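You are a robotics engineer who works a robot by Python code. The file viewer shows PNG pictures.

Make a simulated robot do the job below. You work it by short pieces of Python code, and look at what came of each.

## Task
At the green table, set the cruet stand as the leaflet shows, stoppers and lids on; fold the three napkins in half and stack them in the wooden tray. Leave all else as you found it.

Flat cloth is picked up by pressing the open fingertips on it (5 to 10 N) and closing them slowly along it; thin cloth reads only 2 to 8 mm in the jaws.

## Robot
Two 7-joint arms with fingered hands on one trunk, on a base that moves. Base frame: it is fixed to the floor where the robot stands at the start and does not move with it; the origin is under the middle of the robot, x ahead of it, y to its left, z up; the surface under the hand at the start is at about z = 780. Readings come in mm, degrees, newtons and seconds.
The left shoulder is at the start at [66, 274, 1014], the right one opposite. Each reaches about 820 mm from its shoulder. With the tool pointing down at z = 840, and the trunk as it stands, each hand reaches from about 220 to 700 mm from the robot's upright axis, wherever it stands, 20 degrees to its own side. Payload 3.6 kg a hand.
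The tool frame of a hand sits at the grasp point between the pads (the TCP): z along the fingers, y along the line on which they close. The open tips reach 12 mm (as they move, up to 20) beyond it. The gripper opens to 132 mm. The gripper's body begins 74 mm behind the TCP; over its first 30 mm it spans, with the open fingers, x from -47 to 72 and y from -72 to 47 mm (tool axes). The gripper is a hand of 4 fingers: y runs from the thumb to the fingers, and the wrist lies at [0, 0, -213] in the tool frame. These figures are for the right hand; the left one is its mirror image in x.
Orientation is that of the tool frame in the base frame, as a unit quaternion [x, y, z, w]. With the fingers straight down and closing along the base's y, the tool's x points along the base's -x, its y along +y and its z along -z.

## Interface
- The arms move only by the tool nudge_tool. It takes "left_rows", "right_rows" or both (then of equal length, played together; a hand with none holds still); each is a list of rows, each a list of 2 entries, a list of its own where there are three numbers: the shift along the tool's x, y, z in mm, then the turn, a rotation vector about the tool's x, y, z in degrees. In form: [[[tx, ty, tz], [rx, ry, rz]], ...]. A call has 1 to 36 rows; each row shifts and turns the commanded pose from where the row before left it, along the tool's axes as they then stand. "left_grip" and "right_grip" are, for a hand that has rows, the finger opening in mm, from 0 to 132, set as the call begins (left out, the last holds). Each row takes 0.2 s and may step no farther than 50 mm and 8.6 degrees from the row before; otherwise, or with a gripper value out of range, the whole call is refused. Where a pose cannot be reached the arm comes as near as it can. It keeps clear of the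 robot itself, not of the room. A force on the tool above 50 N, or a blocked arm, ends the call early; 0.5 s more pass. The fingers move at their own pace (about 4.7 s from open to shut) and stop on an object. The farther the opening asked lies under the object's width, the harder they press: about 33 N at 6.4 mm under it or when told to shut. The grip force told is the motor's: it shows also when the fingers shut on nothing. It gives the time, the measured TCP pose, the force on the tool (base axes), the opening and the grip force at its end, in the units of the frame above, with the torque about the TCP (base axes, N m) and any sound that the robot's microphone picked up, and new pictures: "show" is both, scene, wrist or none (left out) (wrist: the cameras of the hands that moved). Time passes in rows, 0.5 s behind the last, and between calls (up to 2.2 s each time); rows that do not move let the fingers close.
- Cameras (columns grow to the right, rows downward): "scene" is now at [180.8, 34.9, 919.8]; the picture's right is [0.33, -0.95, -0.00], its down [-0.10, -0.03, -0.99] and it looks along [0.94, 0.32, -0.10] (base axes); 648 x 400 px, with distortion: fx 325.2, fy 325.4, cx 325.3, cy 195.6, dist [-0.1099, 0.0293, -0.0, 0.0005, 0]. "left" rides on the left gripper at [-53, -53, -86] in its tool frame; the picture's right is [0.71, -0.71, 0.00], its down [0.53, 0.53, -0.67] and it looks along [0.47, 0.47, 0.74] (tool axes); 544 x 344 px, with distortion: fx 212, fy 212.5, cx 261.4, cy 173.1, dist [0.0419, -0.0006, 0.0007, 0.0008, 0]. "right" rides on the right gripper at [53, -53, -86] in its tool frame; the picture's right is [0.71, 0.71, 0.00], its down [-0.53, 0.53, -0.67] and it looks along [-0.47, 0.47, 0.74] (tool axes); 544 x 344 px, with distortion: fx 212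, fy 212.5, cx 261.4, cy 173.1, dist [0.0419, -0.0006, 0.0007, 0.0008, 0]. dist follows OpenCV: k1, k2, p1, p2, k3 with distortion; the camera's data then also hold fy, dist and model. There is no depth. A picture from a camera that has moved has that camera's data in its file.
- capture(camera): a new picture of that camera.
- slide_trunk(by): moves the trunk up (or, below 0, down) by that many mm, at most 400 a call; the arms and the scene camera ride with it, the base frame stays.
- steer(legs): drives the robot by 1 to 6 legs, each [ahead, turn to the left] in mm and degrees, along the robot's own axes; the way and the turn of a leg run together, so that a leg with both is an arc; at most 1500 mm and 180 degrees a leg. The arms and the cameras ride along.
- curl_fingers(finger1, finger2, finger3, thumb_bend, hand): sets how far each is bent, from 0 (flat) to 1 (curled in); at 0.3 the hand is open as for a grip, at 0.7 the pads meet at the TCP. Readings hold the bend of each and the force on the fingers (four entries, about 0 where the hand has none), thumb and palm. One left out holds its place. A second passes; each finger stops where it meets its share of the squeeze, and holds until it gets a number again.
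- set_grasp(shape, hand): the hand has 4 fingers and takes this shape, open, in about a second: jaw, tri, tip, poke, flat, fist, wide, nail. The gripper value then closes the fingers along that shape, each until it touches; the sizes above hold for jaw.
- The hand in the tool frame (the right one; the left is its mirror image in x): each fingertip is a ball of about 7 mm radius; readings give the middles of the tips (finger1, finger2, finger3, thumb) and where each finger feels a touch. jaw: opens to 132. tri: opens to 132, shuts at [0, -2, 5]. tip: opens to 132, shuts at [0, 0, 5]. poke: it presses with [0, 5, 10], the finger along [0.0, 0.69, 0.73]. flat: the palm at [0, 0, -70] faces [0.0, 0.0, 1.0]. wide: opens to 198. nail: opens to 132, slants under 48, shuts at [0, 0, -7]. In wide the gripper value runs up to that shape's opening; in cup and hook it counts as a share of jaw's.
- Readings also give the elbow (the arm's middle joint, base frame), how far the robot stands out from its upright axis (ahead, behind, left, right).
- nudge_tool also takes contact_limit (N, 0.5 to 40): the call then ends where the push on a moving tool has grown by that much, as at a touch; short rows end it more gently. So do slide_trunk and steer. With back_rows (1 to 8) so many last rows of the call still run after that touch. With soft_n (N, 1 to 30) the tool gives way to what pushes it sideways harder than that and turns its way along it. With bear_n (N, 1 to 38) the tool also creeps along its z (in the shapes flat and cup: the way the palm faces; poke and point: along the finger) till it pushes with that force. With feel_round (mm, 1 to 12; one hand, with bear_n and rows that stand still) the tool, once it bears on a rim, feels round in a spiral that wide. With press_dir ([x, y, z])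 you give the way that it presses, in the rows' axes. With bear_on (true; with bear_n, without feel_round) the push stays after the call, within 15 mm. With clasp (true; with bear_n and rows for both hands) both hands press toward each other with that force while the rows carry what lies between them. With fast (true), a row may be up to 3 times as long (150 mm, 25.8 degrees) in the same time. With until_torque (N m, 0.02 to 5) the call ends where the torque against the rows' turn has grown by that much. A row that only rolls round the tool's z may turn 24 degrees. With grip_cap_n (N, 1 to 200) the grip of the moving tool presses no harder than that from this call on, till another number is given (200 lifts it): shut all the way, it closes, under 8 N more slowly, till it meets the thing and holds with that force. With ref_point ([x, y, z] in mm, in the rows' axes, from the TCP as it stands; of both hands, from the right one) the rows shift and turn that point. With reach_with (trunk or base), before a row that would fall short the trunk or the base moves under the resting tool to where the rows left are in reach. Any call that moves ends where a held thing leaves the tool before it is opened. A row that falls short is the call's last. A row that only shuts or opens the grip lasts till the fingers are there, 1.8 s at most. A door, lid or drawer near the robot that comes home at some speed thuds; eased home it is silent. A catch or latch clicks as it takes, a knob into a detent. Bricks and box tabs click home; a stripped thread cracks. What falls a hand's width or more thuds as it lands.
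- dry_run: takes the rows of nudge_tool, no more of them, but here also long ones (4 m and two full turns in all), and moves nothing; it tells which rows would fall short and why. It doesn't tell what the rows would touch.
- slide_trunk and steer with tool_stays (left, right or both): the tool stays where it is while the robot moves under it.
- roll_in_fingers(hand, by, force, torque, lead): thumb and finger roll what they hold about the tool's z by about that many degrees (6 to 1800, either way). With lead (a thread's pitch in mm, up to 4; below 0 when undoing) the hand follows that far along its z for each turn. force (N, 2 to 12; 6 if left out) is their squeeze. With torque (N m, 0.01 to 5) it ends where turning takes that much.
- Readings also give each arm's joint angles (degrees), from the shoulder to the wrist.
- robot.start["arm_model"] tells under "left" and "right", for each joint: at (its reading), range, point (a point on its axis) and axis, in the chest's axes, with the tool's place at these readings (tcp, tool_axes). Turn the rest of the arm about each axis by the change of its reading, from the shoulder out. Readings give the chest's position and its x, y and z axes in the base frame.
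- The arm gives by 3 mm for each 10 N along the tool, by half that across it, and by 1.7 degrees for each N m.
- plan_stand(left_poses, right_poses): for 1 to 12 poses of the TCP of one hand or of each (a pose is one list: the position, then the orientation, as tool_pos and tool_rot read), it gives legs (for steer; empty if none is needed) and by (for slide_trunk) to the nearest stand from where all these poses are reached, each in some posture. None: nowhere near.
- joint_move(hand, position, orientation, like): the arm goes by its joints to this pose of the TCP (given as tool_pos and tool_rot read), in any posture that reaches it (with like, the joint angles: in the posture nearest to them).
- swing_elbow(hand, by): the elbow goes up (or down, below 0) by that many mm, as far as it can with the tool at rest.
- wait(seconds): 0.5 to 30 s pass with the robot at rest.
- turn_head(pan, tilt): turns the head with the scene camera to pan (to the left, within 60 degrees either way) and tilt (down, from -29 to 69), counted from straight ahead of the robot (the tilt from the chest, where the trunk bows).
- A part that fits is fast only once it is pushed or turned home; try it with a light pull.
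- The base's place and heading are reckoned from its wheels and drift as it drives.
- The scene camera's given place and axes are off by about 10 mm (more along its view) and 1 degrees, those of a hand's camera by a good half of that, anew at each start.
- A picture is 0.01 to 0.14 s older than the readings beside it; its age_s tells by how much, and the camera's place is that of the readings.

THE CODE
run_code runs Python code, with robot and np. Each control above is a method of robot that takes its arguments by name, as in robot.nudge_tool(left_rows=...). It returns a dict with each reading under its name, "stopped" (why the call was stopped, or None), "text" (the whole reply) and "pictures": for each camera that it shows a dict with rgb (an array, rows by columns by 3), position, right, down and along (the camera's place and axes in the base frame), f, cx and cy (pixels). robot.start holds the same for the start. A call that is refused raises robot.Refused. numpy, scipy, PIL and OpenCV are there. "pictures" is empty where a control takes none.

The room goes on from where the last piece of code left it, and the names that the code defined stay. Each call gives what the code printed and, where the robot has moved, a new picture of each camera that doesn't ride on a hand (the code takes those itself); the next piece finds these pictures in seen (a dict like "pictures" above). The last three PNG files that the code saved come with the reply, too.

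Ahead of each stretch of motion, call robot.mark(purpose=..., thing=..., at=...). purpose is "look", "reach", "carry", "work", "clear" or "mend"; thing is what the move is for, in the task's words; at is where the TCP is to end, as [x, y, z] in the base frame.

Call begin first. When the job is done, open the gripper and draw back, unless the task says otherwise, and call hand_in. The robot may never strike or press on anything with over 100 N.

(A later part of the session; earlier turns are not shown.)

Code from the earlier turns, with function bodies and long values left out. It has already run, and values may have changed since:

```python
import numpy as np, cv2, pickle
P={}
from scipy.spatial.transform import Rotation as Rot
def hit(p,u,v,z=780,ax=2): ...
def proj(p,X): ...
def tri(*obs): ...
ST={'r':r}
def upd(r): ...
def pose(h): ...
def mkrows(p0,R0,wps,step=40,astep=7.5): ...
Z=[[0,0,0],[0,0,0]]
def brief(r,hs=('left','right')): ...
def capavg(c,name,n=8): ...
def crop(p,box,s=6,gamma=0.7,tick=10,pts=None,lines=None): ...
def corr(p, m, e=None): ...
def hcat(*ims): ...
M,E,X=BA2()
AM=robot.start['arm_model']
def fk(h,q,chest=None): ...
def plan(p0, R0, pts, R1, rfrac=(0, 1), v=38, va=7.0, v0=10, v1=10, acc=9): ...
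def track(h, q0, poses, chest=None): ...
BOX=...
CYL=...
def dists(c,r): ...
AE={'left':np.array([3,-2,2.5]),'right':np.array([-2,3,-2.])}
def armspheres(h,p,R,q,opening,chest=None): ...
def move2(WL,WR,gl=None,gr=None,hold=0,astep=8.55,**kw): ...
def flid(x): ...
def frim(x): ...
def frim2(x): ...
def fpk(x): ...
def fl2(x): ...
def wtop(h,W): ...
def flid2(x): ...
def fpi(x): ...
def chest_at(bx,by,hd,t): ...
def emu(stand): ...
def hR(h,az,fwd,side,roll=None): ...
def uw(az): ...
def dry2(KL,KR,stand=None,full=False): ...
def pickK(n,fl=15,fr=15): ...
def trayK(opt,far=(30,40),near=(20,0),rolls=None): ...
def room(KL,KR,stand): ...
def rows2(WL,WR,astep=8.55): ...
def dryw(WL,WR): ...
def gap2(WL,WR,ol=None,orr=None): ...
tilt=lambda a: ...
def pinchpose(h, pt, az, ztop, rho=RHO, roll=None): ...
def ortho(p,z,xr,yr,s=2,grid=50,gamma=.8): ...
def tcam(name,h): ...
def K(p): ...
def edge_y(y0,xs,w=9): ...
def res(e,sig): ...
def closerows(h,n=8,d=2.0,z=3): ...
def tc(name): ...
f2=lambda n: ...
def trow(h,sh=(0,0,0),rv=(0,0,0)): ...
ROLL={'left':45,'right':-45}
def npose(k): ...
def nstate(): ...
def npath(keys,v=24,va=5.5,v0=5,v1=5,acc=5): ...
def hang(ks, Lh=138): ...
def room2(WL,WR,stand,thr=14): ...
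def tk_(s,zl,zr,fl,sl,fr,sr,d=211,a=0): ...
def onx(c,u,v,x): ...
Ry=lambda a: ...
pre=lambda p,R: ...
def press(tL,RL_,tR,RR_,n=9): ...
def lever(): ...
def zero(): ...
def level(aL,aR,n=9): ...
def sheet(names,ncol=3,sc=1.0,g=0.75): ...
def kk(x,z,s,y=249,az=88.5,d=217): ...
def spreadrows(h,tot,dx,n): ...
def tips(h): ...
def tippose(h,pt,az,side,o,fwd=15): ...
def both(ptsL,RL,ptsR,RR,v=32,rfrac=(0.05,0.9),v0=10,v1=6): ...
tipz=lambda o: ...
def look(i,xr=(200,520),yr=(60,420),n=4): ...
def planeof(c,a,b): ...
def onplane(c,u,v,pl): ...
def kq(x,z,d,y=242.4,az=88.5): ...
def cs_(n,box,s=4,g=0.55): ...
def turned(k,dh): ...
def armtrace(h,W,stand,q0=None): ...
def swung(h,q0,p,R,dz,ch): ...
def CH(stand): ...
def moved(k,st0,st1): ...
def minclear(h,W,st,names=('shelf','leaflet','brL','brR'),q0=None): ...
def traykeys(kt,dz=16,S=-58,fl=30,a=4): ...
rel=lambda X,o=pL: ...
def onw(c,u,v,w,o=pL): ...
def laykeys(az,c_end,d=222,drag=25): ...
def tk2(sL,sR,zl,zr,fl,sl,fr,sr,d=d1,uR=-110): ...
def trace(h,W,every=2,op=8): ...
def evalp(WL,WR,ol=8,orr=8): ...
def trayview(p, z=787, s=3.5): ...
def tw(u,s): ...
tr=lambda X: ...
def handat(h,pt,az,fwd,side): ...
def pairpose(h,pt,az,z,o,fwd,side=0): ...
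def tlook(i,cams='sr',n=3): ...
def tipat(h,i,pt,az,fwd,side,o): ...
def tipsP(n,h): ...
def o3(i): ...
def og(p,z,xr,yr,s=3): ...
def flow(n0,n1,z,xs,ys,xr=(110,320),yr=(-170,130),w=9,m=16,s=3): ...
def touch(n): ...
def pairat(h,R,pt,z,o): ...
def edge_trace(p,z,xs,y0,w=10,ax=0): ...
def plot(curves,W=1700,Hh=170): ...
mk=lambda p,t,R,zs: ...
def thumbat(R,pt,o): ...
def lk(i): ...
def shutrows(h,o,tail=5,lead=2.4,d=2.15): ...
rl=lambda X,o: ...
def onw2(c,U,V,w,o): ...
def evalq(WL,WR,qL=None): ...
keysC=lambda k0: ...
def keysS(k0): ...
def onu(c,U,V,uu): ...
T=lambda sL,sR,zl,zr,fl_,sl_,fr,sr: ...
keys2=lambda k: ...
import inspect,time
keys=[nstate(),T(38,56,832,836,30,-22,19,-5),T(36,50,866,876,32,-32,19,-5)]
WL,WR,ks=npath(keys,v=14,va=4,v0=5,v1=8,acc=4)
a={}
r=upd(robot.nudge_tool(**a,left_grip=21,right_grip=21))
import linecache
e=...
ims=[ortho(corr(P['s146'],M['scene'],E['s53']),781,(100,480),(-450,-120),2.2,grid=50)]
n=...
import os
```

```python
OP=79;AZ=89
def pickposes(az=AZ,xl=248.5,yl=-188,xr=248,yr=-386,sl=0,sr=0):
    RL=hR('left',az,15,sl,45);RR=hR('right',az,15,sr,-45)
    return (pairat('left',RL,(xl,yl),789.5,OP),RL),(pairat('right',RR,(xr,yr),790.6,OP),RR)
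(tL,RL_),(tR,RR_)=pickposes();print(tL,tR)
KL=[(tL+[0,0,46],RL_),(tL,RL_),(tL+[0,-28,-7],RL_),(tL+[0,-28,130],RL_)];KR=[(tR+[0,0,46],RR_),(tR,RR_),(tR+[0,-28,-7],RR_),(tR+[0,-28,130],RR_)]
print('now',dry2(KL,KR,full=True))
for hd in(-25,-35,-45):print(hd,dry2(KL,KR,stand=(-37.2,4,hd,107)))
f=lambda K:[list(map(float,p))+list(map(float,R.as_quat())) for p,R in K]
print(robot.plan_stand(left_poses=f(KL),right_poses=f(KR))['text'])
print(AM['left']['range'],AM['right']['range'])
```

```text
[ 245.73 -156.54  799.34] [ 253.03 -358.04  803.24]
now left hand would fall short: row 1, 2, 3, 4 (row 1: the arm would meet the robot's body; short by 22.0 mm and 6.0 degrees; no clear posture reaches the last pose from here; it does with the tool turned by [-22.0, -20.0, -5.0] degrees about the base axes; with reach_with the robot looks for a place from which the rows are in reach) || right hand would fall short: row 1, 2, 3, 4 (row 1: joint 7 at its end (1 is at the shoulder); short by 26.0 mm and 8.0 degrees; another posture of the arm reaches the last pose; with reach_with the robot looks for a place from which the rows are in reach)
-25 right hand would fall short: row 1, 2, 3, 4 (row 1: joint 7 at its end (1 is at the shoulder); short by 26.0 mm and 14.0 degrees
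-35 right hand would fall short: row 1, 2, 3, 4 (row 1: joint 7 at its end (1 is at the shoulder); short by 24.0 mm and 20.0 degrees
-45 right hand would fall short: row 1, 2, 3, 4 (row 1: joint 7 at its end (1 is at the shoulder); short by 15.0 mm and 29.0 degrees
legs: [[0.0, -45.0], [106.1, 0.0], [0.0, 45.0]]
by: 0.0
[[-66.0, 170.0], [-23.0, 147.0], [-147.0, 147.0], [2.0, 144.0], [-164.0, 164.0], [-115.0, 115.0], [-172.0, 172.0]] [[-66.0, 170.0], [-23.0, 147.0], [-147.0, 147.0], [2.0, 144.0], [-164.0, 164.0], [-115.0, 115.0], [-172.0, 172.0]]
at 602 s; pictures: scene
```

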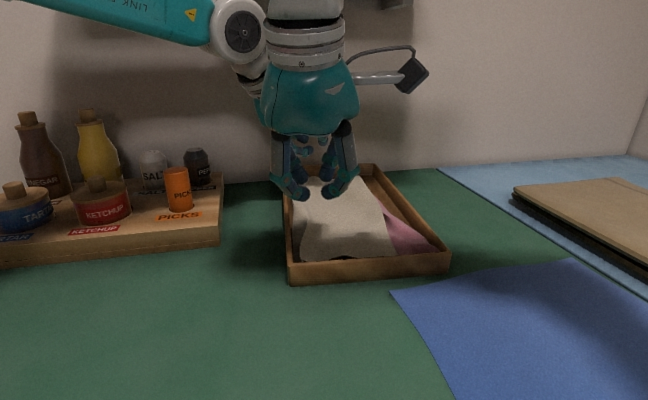

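```python
def pairat(h,R,pt,z,o):
    rho=o/2+7;t=np.array([rho/2,rho/2,5] if (h=='right' and ROLL['right']==-45) else [rho/2,-rho/2,5])
    return np.array([pt[0],pt[1],z])-R.apply(t)-AE[h]
ROLL['right']=45
def pickposes(az=AZ,xl=248.5,yl=-188,xr=248,yr=-386,sl=0,sr=0):
    RL=hR('left',az,15,sl,45);RR=hR('right',az,15,sr,45)
    return (pairat('left',RL,(xl,yl),789.5,OP),RL),(pairat('right',RR,(xr,yr),790.6,OP),RR)
(tL,RL_),(tR,RR_)=pickposes();print(tL,tR,'right cam at',(tR+RR_.apply([53,-53,-86])).round())
KL=[(tL+[0,0,46],RL_),(tL,RL_),(tL+[0,-28,-7],RL_)];KR=[(tR+[0,0,46],RR_),(tR,RR_),(tR+[0,-28,-7],RR_)]
d0=198
ck=[[252,-287,89,d0,850,850,15,0,15,0],[275,-288,80,d0,900,900,16,-3,15,0],[330,-290,60,d0,940,942,19,-12,15,0],[400,-292,36,d0,944,946,25,-28,17,0],[470,-290,12,d0,940,942,32,-45,19,0],T(-110,-110,930,930,36,-55,20,0),T(-106,-106,914,914,36,-55,20,0),T(-50,-50,900,900,36,-50,20,0),T(-15,-15,878,878,34,-42,19,-2),T(15,15,848,848,31,-32,18,-3),T(46,46,816,818,28,-20,17,-4)]
for k in ck:a,b=npose(k);KL.append(a);KR.append(b)
for hd in(-24,-28,-33):
    st=(-37.2,4,hd,107);print(hd,dry2(KL,KR,stand=st));print('   ',room2(KL,KR,st,thr=30))
print([gap2(*a,*b) if False else 0 for a,b in zip(KL,KR)][:1])
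```

```text
[ 245.73 -156.54  799.34] [ 253.03 -358.04  803.24] right cam at [ 251. -453.  867.]
-24 every row is in reach
    [('l', {'table': (2, 'finger', 2), 'shelf': (-8, 'fore', 12), 'leaflet': (10, 'fore', 12), 'tray': (5, 'finger', 13)}, np.float64(0.1), [96.0, 34.0, -115.0, 66.0, -93.0, 30.0, -49.0]), ('r', {'table': (4, 'finger', 2), 'table2': (29, 'finger', 2), 'tray': (15, 'finger', 13)}, np.float64(0.0), [87.0, 4.0, -77.0, 65.0, 65.0, -79.0, 17.0])]
-28 every row is in reach
    [('l', {'table': (2, 'finger', 2), 'shelf': (-20, 'fore', 13), 'leaflet': (-5, 'fore', 12), 'tray': (5, 'finger', 13)}, np.float64(0.1), [100.0, 39.0, -123.0, 74.0, -96.0, 25.0, -39.0]), ('r', {'table': (4, 'finger', 2), 'table2': (29, 'finger', 2), 'tray': (15, 'finger', 13)}, np.float64(0.0), [89.0, -2.0, -76.0, 58.0, 66.0, -78.0, 12.0])]
-33 right hand would fall short: row 14 (row 14: the arm would meet the robot's body; short by 37.0 mm and 1.0 degrees
    [('l', {'table': (2, 'finger', 2), 'shelf': (-35, 'fore', 13), 'leaflet': (-17, 'fore', 12), 'tray': (5, 'finger', 13)}, np.float64(0.0), [100.0, 47.0, -125.0, 82.0, -106.0, 26.0, -28.0]), ('r', {'table': (4, 'finger', 2), 'table2': (29, 'finger', 2), 'tray': (15, 'finger', 13)}, np.float64(0.0), [91.0, -10.0, -76.0, 48.0, 67.0, -75.0, 6.0])]
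[0]
at 602 s; pictures: scene
```

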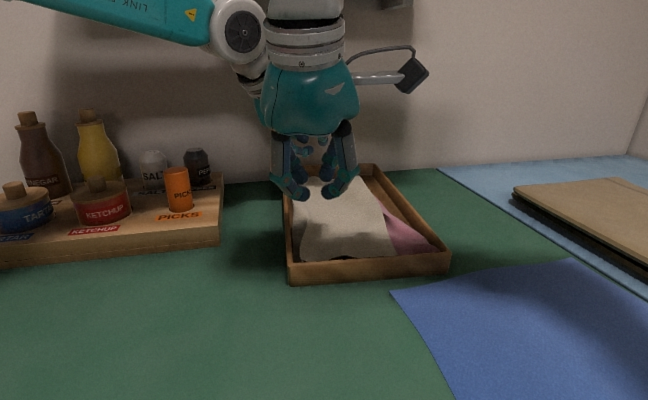

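```python
for hd in(-16,-18,-20,-22):
    st=(-37.2,4,hd,107);print(hd,dry2(KL,KR,stand=st))
# elbow heights in the lay for several swivels at heading -21
st=(-37.2,4,-21,107);cp,cR=chest_at(*st);ch=(cp,cR.as_matrix().T)
q=np.array(ST['r']['left_joint angles'])
for k in (ck[5],ck[7],ck[8],ck[9],ck[10]):
    (p,R),_=npose(k);q=track('left',q,[(p,R)],ch)[0][0]
    z0=fk('left',q,ch)[0][3][2];out=[]
    for zt in (1100,1060,1020,980):
        q2=swung('left',q,p,R,zt-z0,ch);c,r_,nm=armspheres('left',p,R,q2,8,ch)
        out.append((fk('left',q2,ch)[0][3].round().tolist(),{n:round(float(d.min())) for n,d in dists(c,r_).items() if d.min()<45 and n not in('table','tray')},int(q2[5])))
    print(np.round(k,0).tolist());[print('    ',o) for o in out]
print(BOX,CYL)
```

```text
-16 left hand would fall short: row 3, 4, 5, 6, 7, 8 (row 3: the arm would meet the robot's body; short by 28.0 mm and 0.0 degrees
-18 left hand would fall short: row 3, 4, 5, 6, 7 (row 3: the arm would meet the robot's body; short by 17.0 mm and 0.0 degrees
-20 every row is in reach
-22 every row is in reach
[531.0, -277.0, -7.0, 198.0, 930.0, 930.0, 36.0, -55.0, 20.0, 0.0]
     ([396.0, 126.0, 1100.0], {'shelf': 22, 'leaflet': 44}, 19)
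     ([394.0, 134.0, 1060.0], {'shelf': 36}, 26)
     ([382.0, 130.0, 1020.0], {'shelf': 44}, 34)
     ([356.0, 110.0, 980.0], {}, 42)
[538.0, -217.0, -7.0, 198.0, 900.0, 900.0, 36.0, -50.0, 20.0, 0.0]
     ([411.0, 175.0, 1100.0], {'shelf': 22, 'leaflet': 43}, 21)
     ([409.0, 185.0, 1060.0], {'shelf': 42}, 28)
     ([400.0, 185.0, 1020.0], {}, 35)
     ([382.0, 175.0, 980.0], {}, 42)
[542.0, -183.0, -7.0, 198.0, 878.0, 878.0, 34.0, -42.0, 19.0, -2.0]
     ([415.0, 193.0, 1100.0], {'shelf': 19, 'leaflet': 41}, 25)
     ([412.0, 202.0, 1060.0], {'shelf': 41}, 33)
     ([403.0, 203.0, 1020.0], {}, 41)
     ([386.0, 192.0, 980.0], {}, 48)
[546.0, -153.0, -7.0, 198.0, 848.0, 848.0, 31.0, -32.0, 18.0, -3.0]
     ([415.0, 192.0, 1100.0], {'shelf': 18, 'leaflet': 40, 'wall': 44}, 31)
     ([412.0, 203.0, 1060.0], {'shelf': 41, 'wall': 44}, 40)
     ([403.0, 204.0, 1020.0], {'wall': 44}, 48)
     ([387.0, 193.0, 980.0], {'wall': 44}, 56)
[549.0, -122.0, -7.0, 198.0, 816.0, 818.0, 28.0, -20.0, 17.0, -4.0]
     ([412.0, 177.0, 1100.0], {'shelf': 20, 'leaflet': 42, 'wall': 39}, 38)
     ([410.0, 191.0, 1060.0], {'shelf': 43, 'wall': 39}, 48)
     ([401.0, 193.0, 1020.0], {'wall': 39}, 56)
     ([384.0, 183.0, 980.0], {'wall': 39}, 64)
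{'shelf': ([498, -342, 1118], [720, 184, 1140]), 'leaflet': ([505, -310, 1140], [720, 140, 1450]), 'brL': ([634, 118, 1070], [720, 142, 1120]), 'brR': ([634, -302, 1070], [720, -278, 1120]), 'wall': ([709, -2000, 0], [900, 2000, 2500]), 'stand': ([501, 0, 700], [692, 294, 809.5]), 'table': ([110, -432, 740], [709, 388, 779.5]), 'table2': ([110, -1200, 740], [709, -436, 781])} {'vin': (653, 251.7, 25, 866), 'vinn': (653, 251.7, 17, 914), 'vink': (653, 251.7, 9.5, 931), 'oil': (651.5, 172, 25, 866), 'oiln': (651, 172, 17, 914), 'sal': (651.3, 98.4, 18, 861), 'oilk': (651, 172, 9.5, 931), 'pep': (651.4, 34.5, 18, 861), 'tar': (562, 241.8, 30, 839.5), 'ket': (561.4, 143.9, 30, 840), 'l1': (562, 241.8, 32, 844), 'l1k': (562, 241.8, 9.5, 861), 'l2': (561.6, 144.4, 32, 844), 'l2k': (561.6, 144.4, 9.5, 861), 'pik': (561, 49, 14, 863)}
at 602 s; pictures: scene
```

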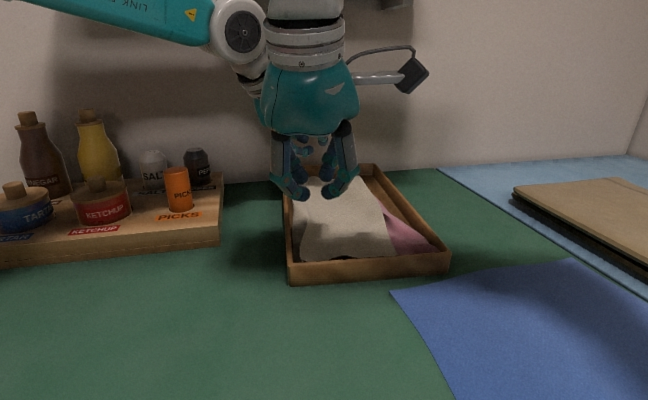

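```python
for dh in(0,-5,-9.6,-11):
    Q=Rot.from_euler('z',dh,degrees=True);b=np.array([-37.2,4,0]);o=[]
    for h in('left','right'):
        c,r_,nm=armspheres(h,*pose(h),np.array(ST['r'][h+'_joint angles']),21)
        c=Q.apply(c-b)+b;o.append({n:(round(float(d.min())),nm[int(d.argmin())]) for n,d in dists(c,r_).items() if d.min()<50})
    print(dh,o)
    worst=min([v[0] for x in o for v in x.values()]+[99])
capavg('scene','s147',4)
if worst>15:
    Q=Rot.from_euler('z',-9.6,degrees=True)
    robot.mark(purpose='reach',thing='blue napkin',at=[round(float(v)) for v in tL])
    r=upd(robot.steer(legs=[[0,-9.6]]));brief(r);print(r['robot x, y, heading'])
    look(148,None,4)
    hcat(*[ortho(corr(P[n],M['scene'],E['s53']),781,(200,720),(-450,50),1.8,grid=50) for n in('s147','s148')]).save('o.png')
```

```text
0 [{'shelf': (23, 'fore'), 'leaflet': (46, 'fore'), 'wall': (36, 'finger'), 'tray': (45, 'finger')}, {}]
-5 [{'shelf': (20, 'fore'), 'leaflet': (43, 'fore'), 'wall': (47, 'finger')}, {}]
-9.6 [{'shelf': (20, 'fore'), 'leaflet': (43, 'fore'), 'tray': (43, 'finger')}, {}]
-11 [{'shelf': (20, 'fore'), 'leaflet': (43, 'fore'), 'tray': (40, 'finger')}, {}]
t 604.1 stopped None
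left [607.2, -240.5, 867.3] [0.436, 0.818, -0.202, 0.316] F [0.8, -2.2, -1.2] T [0.1, 0.05, 0.04] open 21.0 g 0.0 ff [0.1, 0.0, 0.0, 0.0, 0.0, 0.1] q [88.7, 23.0, -89.8, 52.8, -92.1, 31.4, -70.5] elb [404.8, 138.0, 1094.1]
right [428.4, -179.0, 881.5] [-0.22, 0.961, -0.122, 0.117] F [0.1, 0.2, -0.4] T [-0.06, 0.01, 0.0] open 20.8 g 0.0 ff [0.1, 0.0, 0.1, 0.0, 0.0, 0.1] q [88.5, 20.9, -74.5, 85.3, 67.4, -88.7, -56.4] elb [194.1, -370.0, 1097.0]
[-37.5, 17.4, -22.5]
at 604 s; pictures: scene, h.png, s.png, o.png
```

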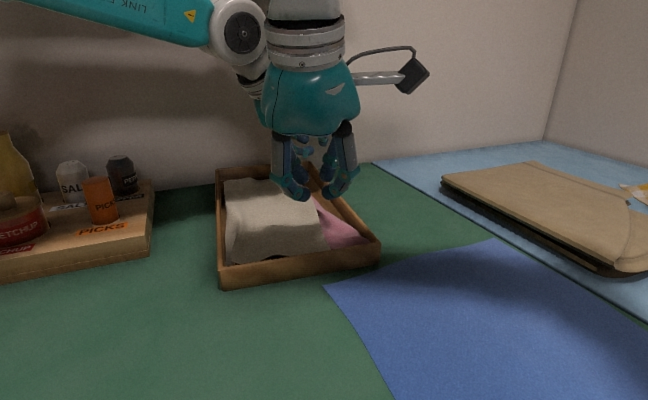

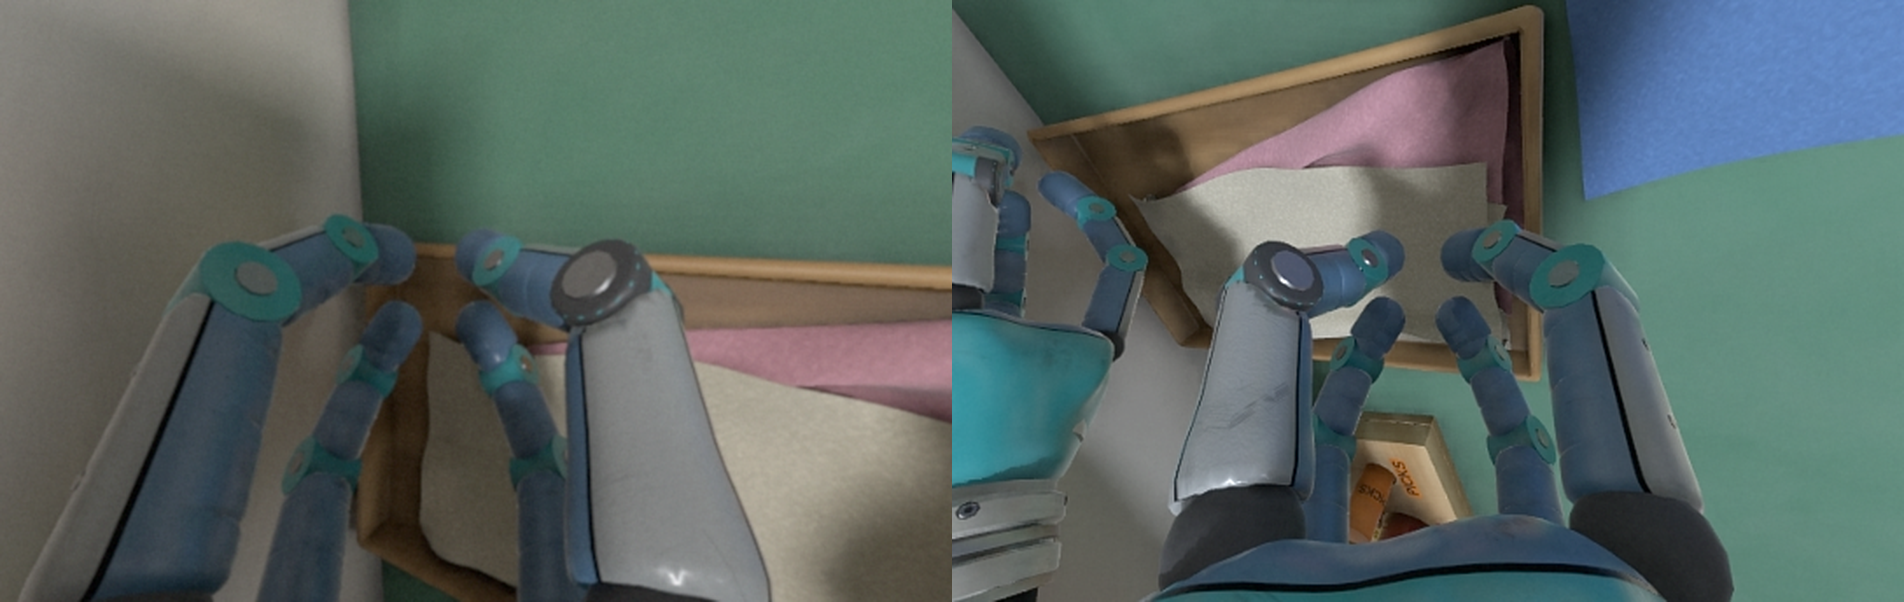

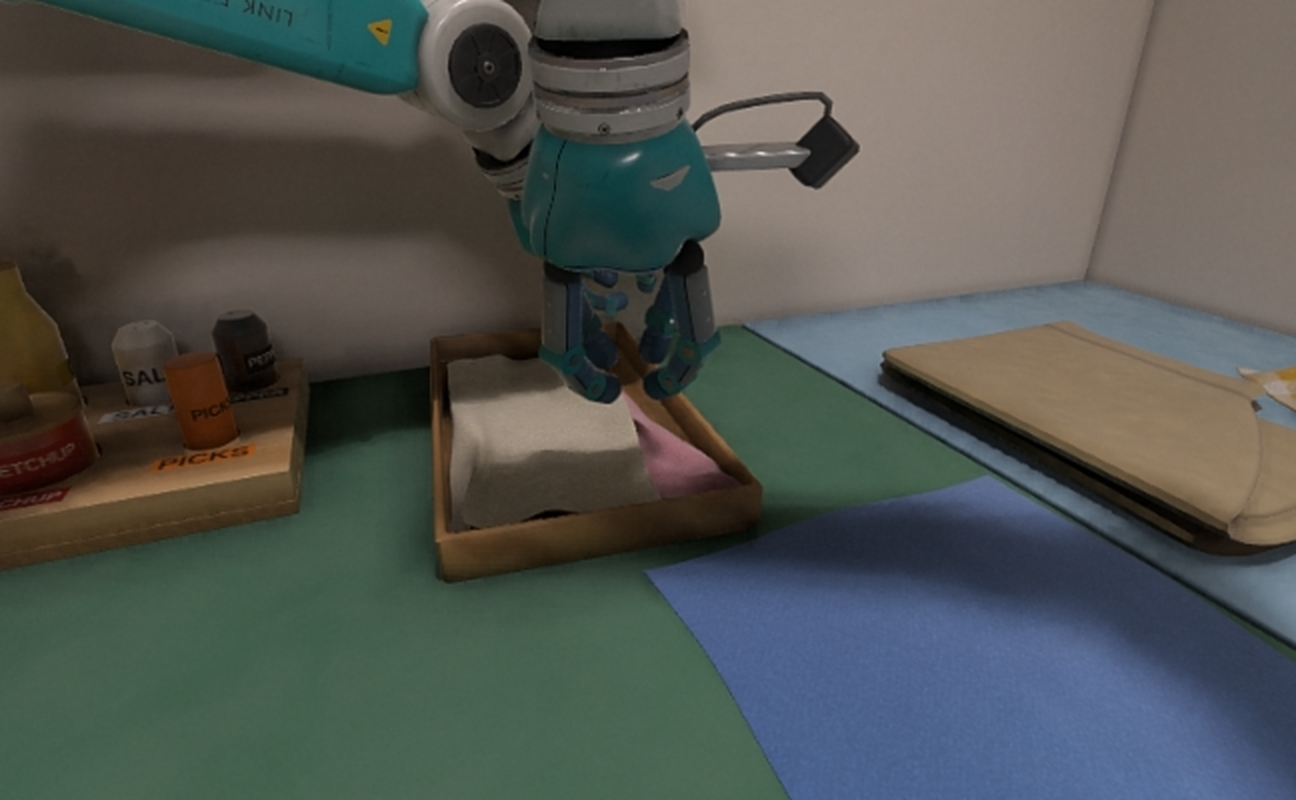

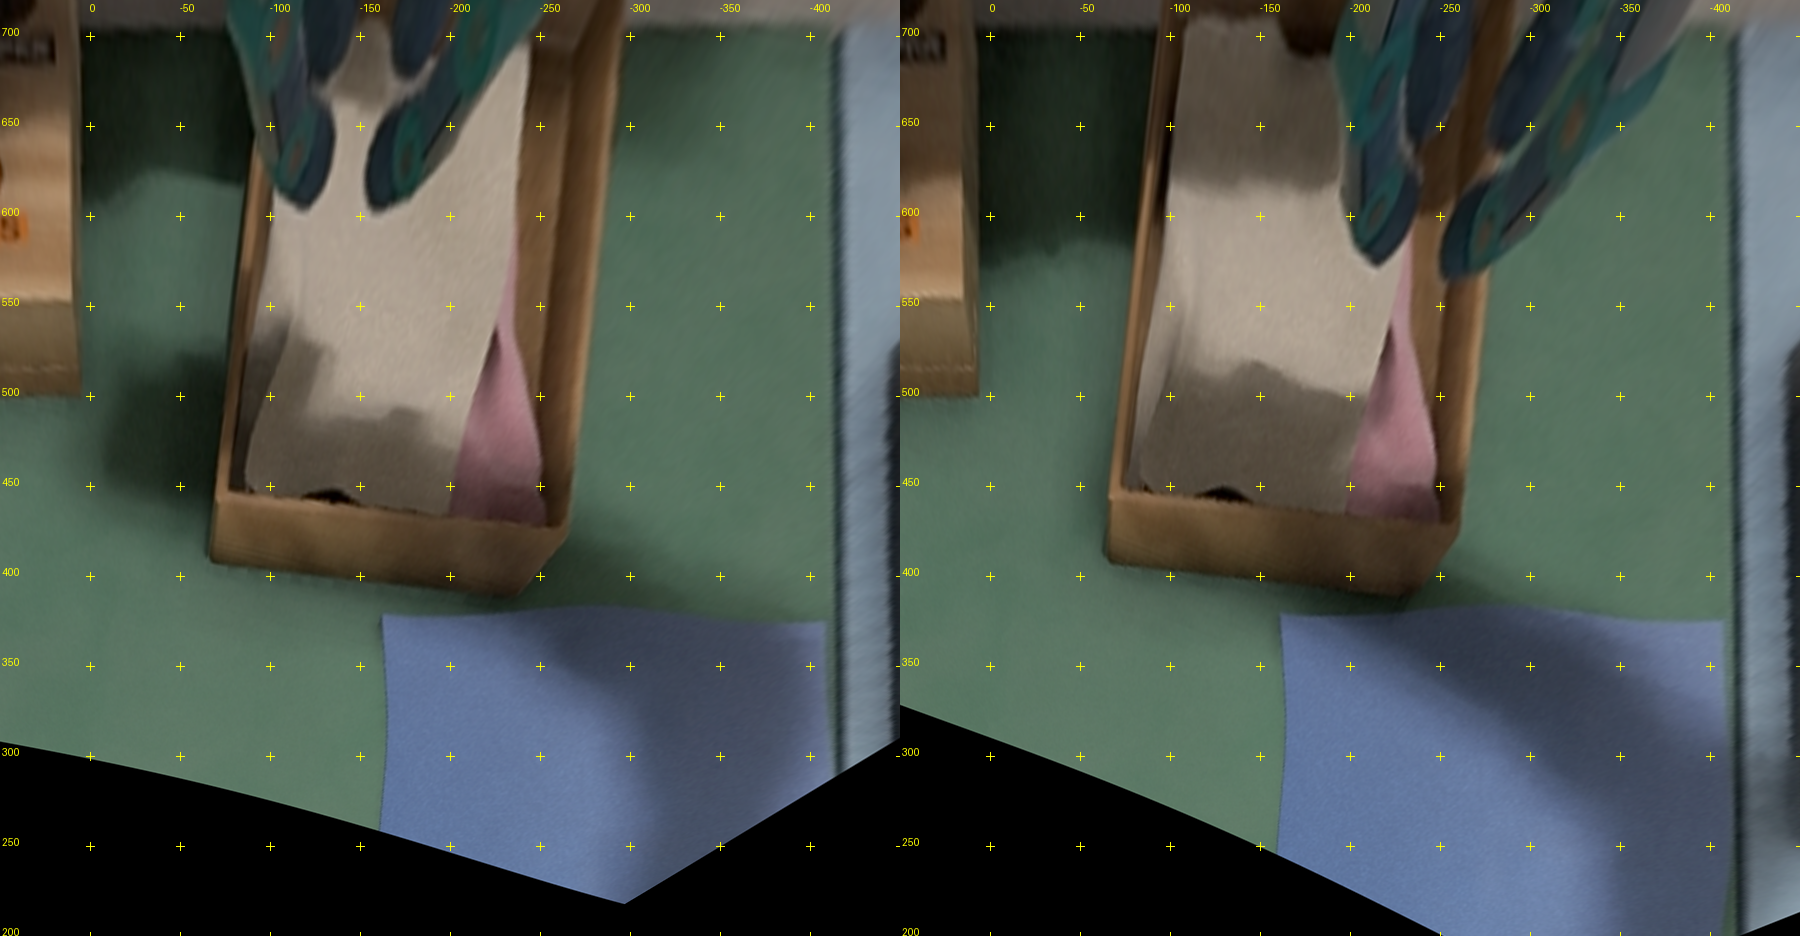

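```python
s134=corr(P['s134'],M['scene'],E['s53']);s148=corr(P['s148'],M['scene'],E['s53'])
print('mat far corner',tri((tc('l134'),778/1.75,180/1.75),(s134,1030/2,371/2)))
print('side table far corner',tri((tc('l134'),503/1.75,198/1.75),(s134,876/2,335/2)))
print('mat near corner at z 800',hit(s148,1228/2,525/2,800),hit(s148,1228/2,525/2,815),hit(s148,1228/2,555/2,781))
BOX['mat']=([150,-800,780],[600,-432,812])
(tL,RL_),(tR,RR_)=pickposes()
print(dry2(KL,KR))
pl,pr=pose('left')[0],pose('right')[0]
best=None
for ptsL,ptsR in (([[500,-200,900],[370,-165,890],tL+[0,0,46]],[[360,-270,895],[290,-340,878],tR+[0,0,46]]),([[480,-190,895],[350,-160,885],tL+[0,0,46]],[[350,-280,890],[285,-345,875],tR+[0,0,46]])):
    WL,WR=both(ptsL,RL_,ptsR,RR_,v=34,rfrac=(0.03,0.95),v1=6)
    print(len(WL),evalp(WL,WR,OP,OP));dryw(WL,WR)
print(np.degrees((pose('right')[1].inv()*RR_).as_rotvec()),np.degrees((pose('left')[1].inv()*RL_).as_rotvec()))
```

```text
mat far corner (array([ 535.69, -455.47,  800.99]), [array([ 5., -5.]), array([-3.1,  1.8])])
side table far corner (array([ 711.67, -425.66,  775.54]), [array([ 1. , -1.3]), array([-1.1,  0.3])])
mat near corner at z 800 [ 257.4 -461.1  800. ] [ 248.54 -430.53  815.  ] [ 252.71 -465.99  781.  ]
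every row is in reach
19 ({'l': ({'shelf': (11, 'fore', 2)}, 'err', 0.0, 'j4', 56, 'j6', 31, 88), 'r': ({}, 'err', 0.0, 'j4', 86, 'j6', 78, 88)}, (16, 'finger', 'finger', 7))
19 rows: every row is in reach
19 ({'l': ({'shelf': (13, 'fore', 1)}, 'err', 0.0, 'j4', 56, 'j6', 30, 89), 'r': ({}, 'err', 0.0, 'j4', 86, 'j6', 78, 88)}, (18, 'finger', 'finger', 7))
19 rows: every row is in reach
[-30.21  -1.54 -15.63] [-56.69  30.26 -87.84]
at 604 s; pictures: scene
```

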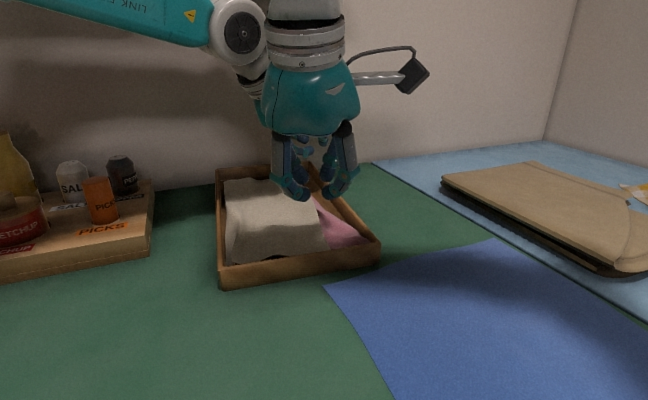

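```python
WL=plan(*pose('left'),[[490,-195,858],[360,-152,856],tL+[0,0,46]],RL_,(0.08,0.95),34,v0=10,v1=6)
WR=plan(*pose('right'),[[345,-285,884],[285,-345,870],tR+[0,0,46]],RR_,(0.03,0.95),27,v0=10,v1=6)
print(len(WL),len(WR));WR=WR+[WR[-1]]*(len(WL)-len(WR))
e=evalp(WL,WR,OP,OP);print(e);ok=dryw(WL,WR)
if ok and e[1][0]>25 and min([v[0] for h in 'lr' for v in e[0][h][0].values()]+[99])>=15:
    robot.mark(purpose='reach',thing='blue napkin',at=[round(float(v)) for v in tL])
    r=move2(WL,WR,gl=OP,gr=OP,hold=1,grip_cap_n=200)
    look(149,None,n=5)
    hcat(ortho(tc('l149'),781,(100,400),(-430,-130),3,grid=25),ortho(tc('r149'),783.5,(100,400),(-440,-140),3,grid=25)).save('o.png')
    print(tips('left'),tips('right'))
```

```text
19 12
({'l': ({'shelf': (21, 'fore', 1)}, 'err', 0.0, 'j4', 56, 'j6', 30, 94), 'r': ({}, 'err', 0.0, 'j4', 87, 'j6', 78, 88)}, (50, 'body', 'finger', 3))
19 rows: every row is in reach
t 608.3 stopped None
left [245.7, -156.8, 845.5] [-0.371, 0.919, 0.12, 0.051] F [1.0, 0.1, 0.5] T [-0.05, 0.16, 0.05] open 78.3 g 0.0 ff [0.1, 0.0, 0.1, 0.1, 0.0, 0.0] q [96.0, 5.9, -84.2, 83.4, -82.4, 91.7, 71.9] elb [353.0, 51.1, 1109.9]
right [252.6, -357.8, 850.2] [-0.371, 0.92, 0.119, 0.049] F [0.2, 0.0, -0.4] T [0.01, 0.03, 0.02] open 78.3 g 0.2 ff [0.0, 0.0, 0.1, 0.0, 0.0, 0.0] q [63.1, 65.8, -61.7, 111.2, 95.4, -78.5, -100.5] elb [-0.9, -554.1, 1077.1]
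["left joints allow a turn about the tool's z of: [240.0, -100.0]", "right joints allow a turn about the tool's z of: [270.0, -70.0]"]
[[ 282.3 -125.3  852.4]
 [ 216.9 -125.2  852.9]
 [ 215.7 -187.2  835.5]
 [ 280.8 -187.4  835.3]] [[ 214.9 -384.2  837.7]
 [ 216.4 -321.6  854.4]
 [ 281.7 -322.9  855. ]
 [ 279.7 -385.7  836.6]]
at 608 s; pictures: scene, h.png, s.png, o.png
```

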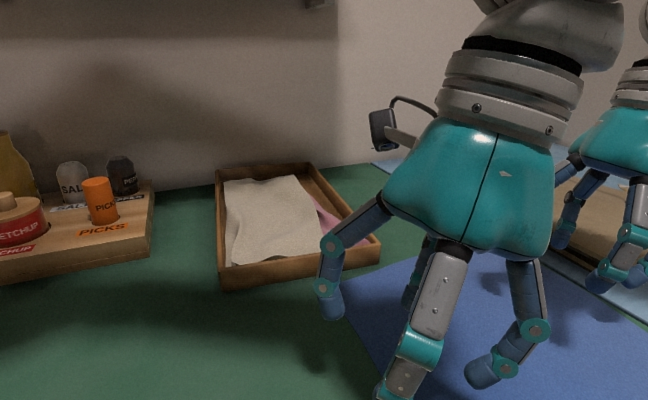

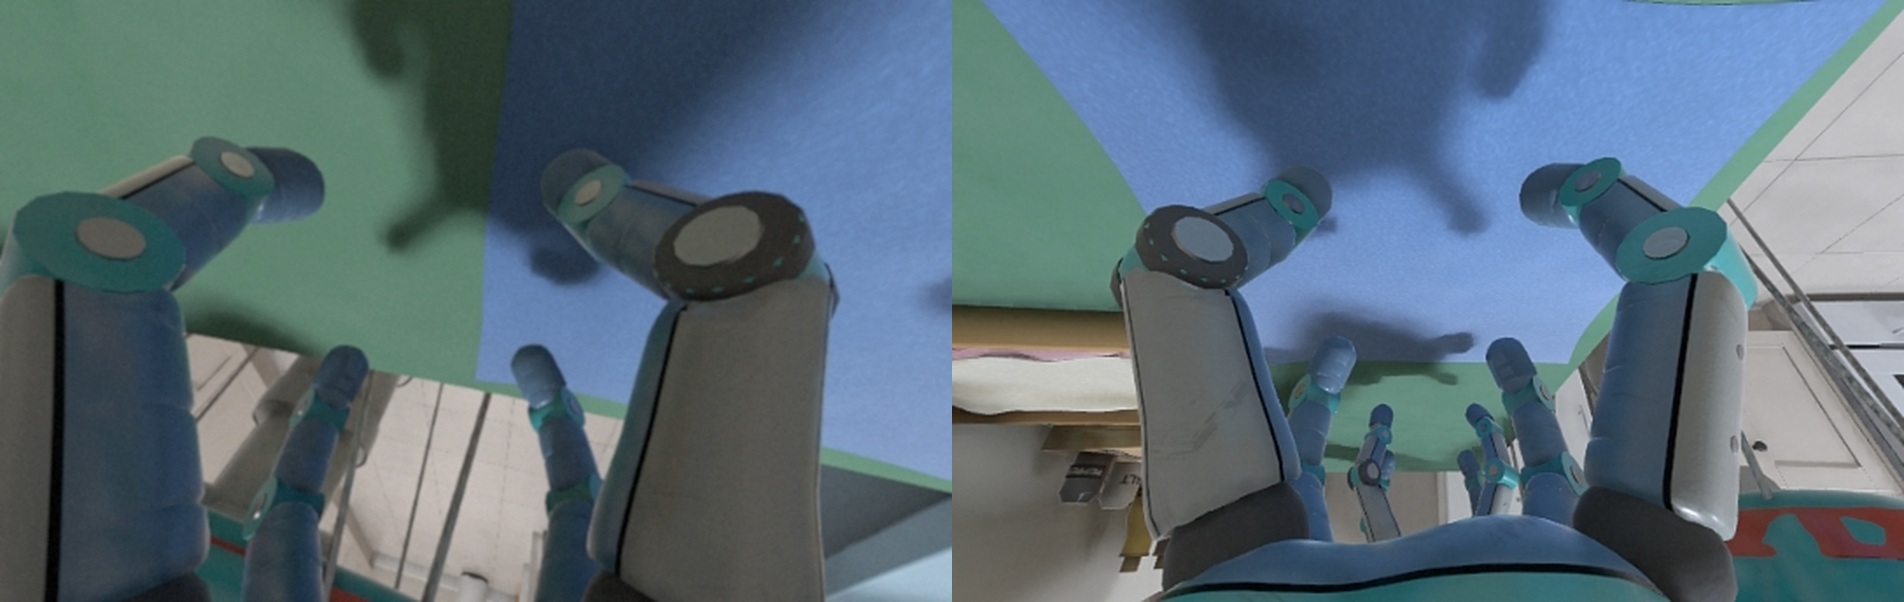

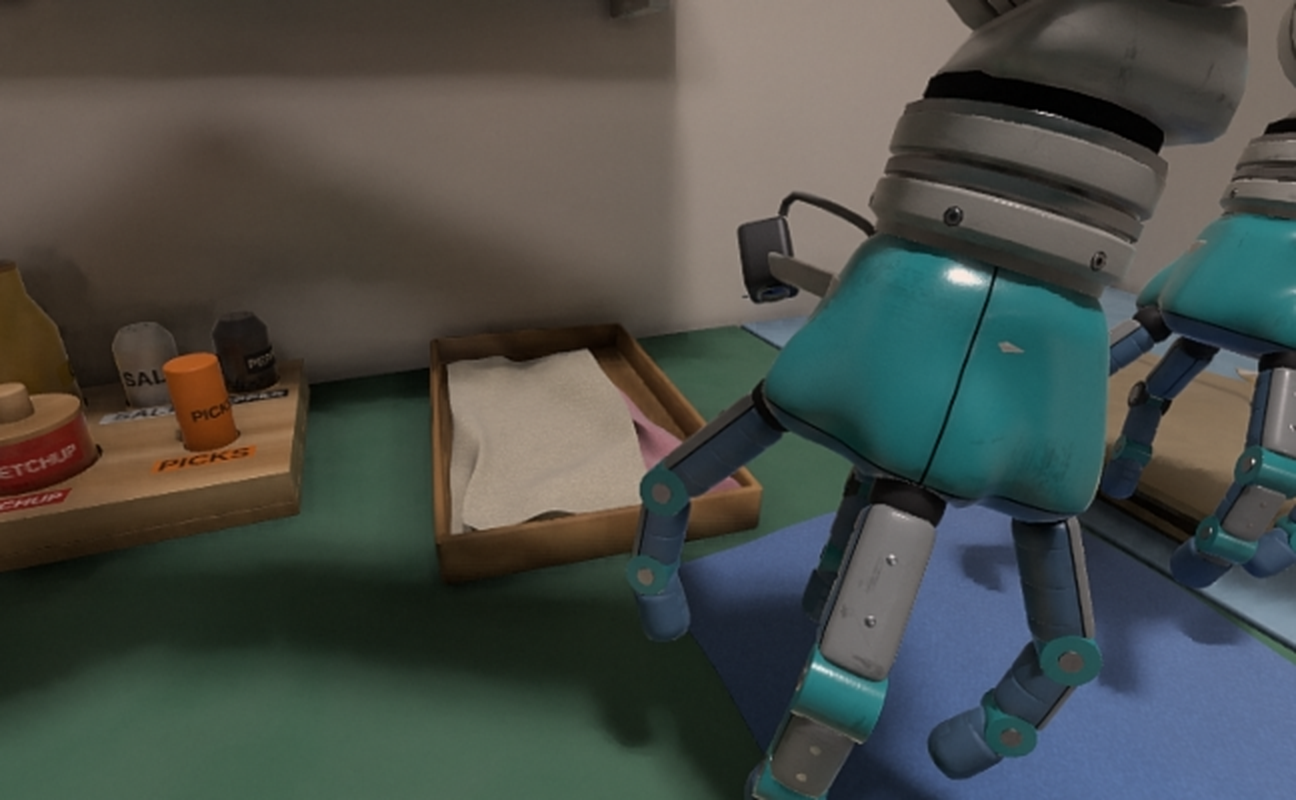

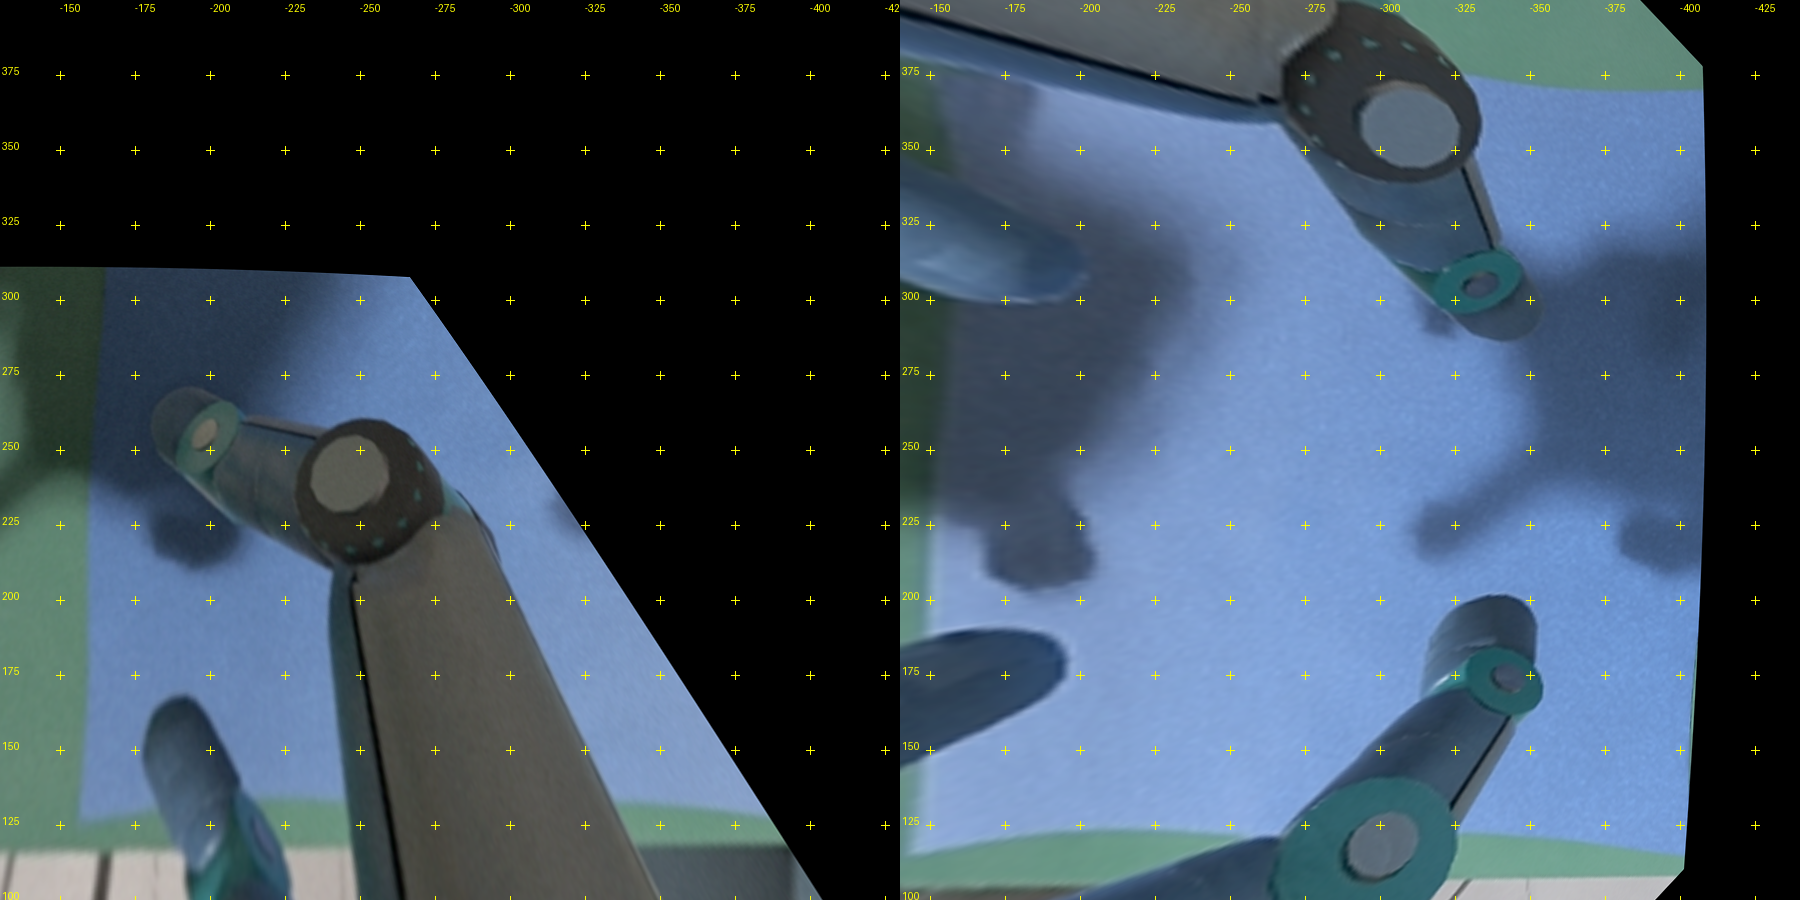

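```python
sc=corr(P['s149'],M['scene'],E['s53']);TL=tips('left');TR=tips('right')
print(np.round(sc['position']),proj(sc,TL).round(1),proj(sc,TR).round(1))
crop(P['s149'],(290,190,648,400),s=5,tick=20,pts=np.r_[proj(sc,TL),proj(sc,TR)]).save('a.png')
hcat(crop(P['r149'],(200,190,360,290),s=6,tick=20,pts=np.r_[proj(tc('r149'),TL),proj(tc('r149'),TR)]),crop(P['l149'],(130,70,370,240),s=3,tick=20,pts=proj(tc('l149'),TL))).save('b.png')
hcat(ortho(tc('l113'),781,(90,200),(-40,160),3,grid=25),ortho(tc('l149'),781,(90,200),(-330,-130),3,grid=25),ortho(tc('r113'),783.5,(90,200),(-330,-130),3,grid=25)).save('c.png')
```

```text
[ 139.  -55. 1000.] [[331.5 303.7]
 [388.  388.8]
 [474.2 367.3]
 [408.2 298.8]] [[638.4 276. ]
 [606.3 279.2]
 [531.5 236.7]
 [566.5 240.1]]
at 608 s; pictures: a.png, b.png, c.png
```

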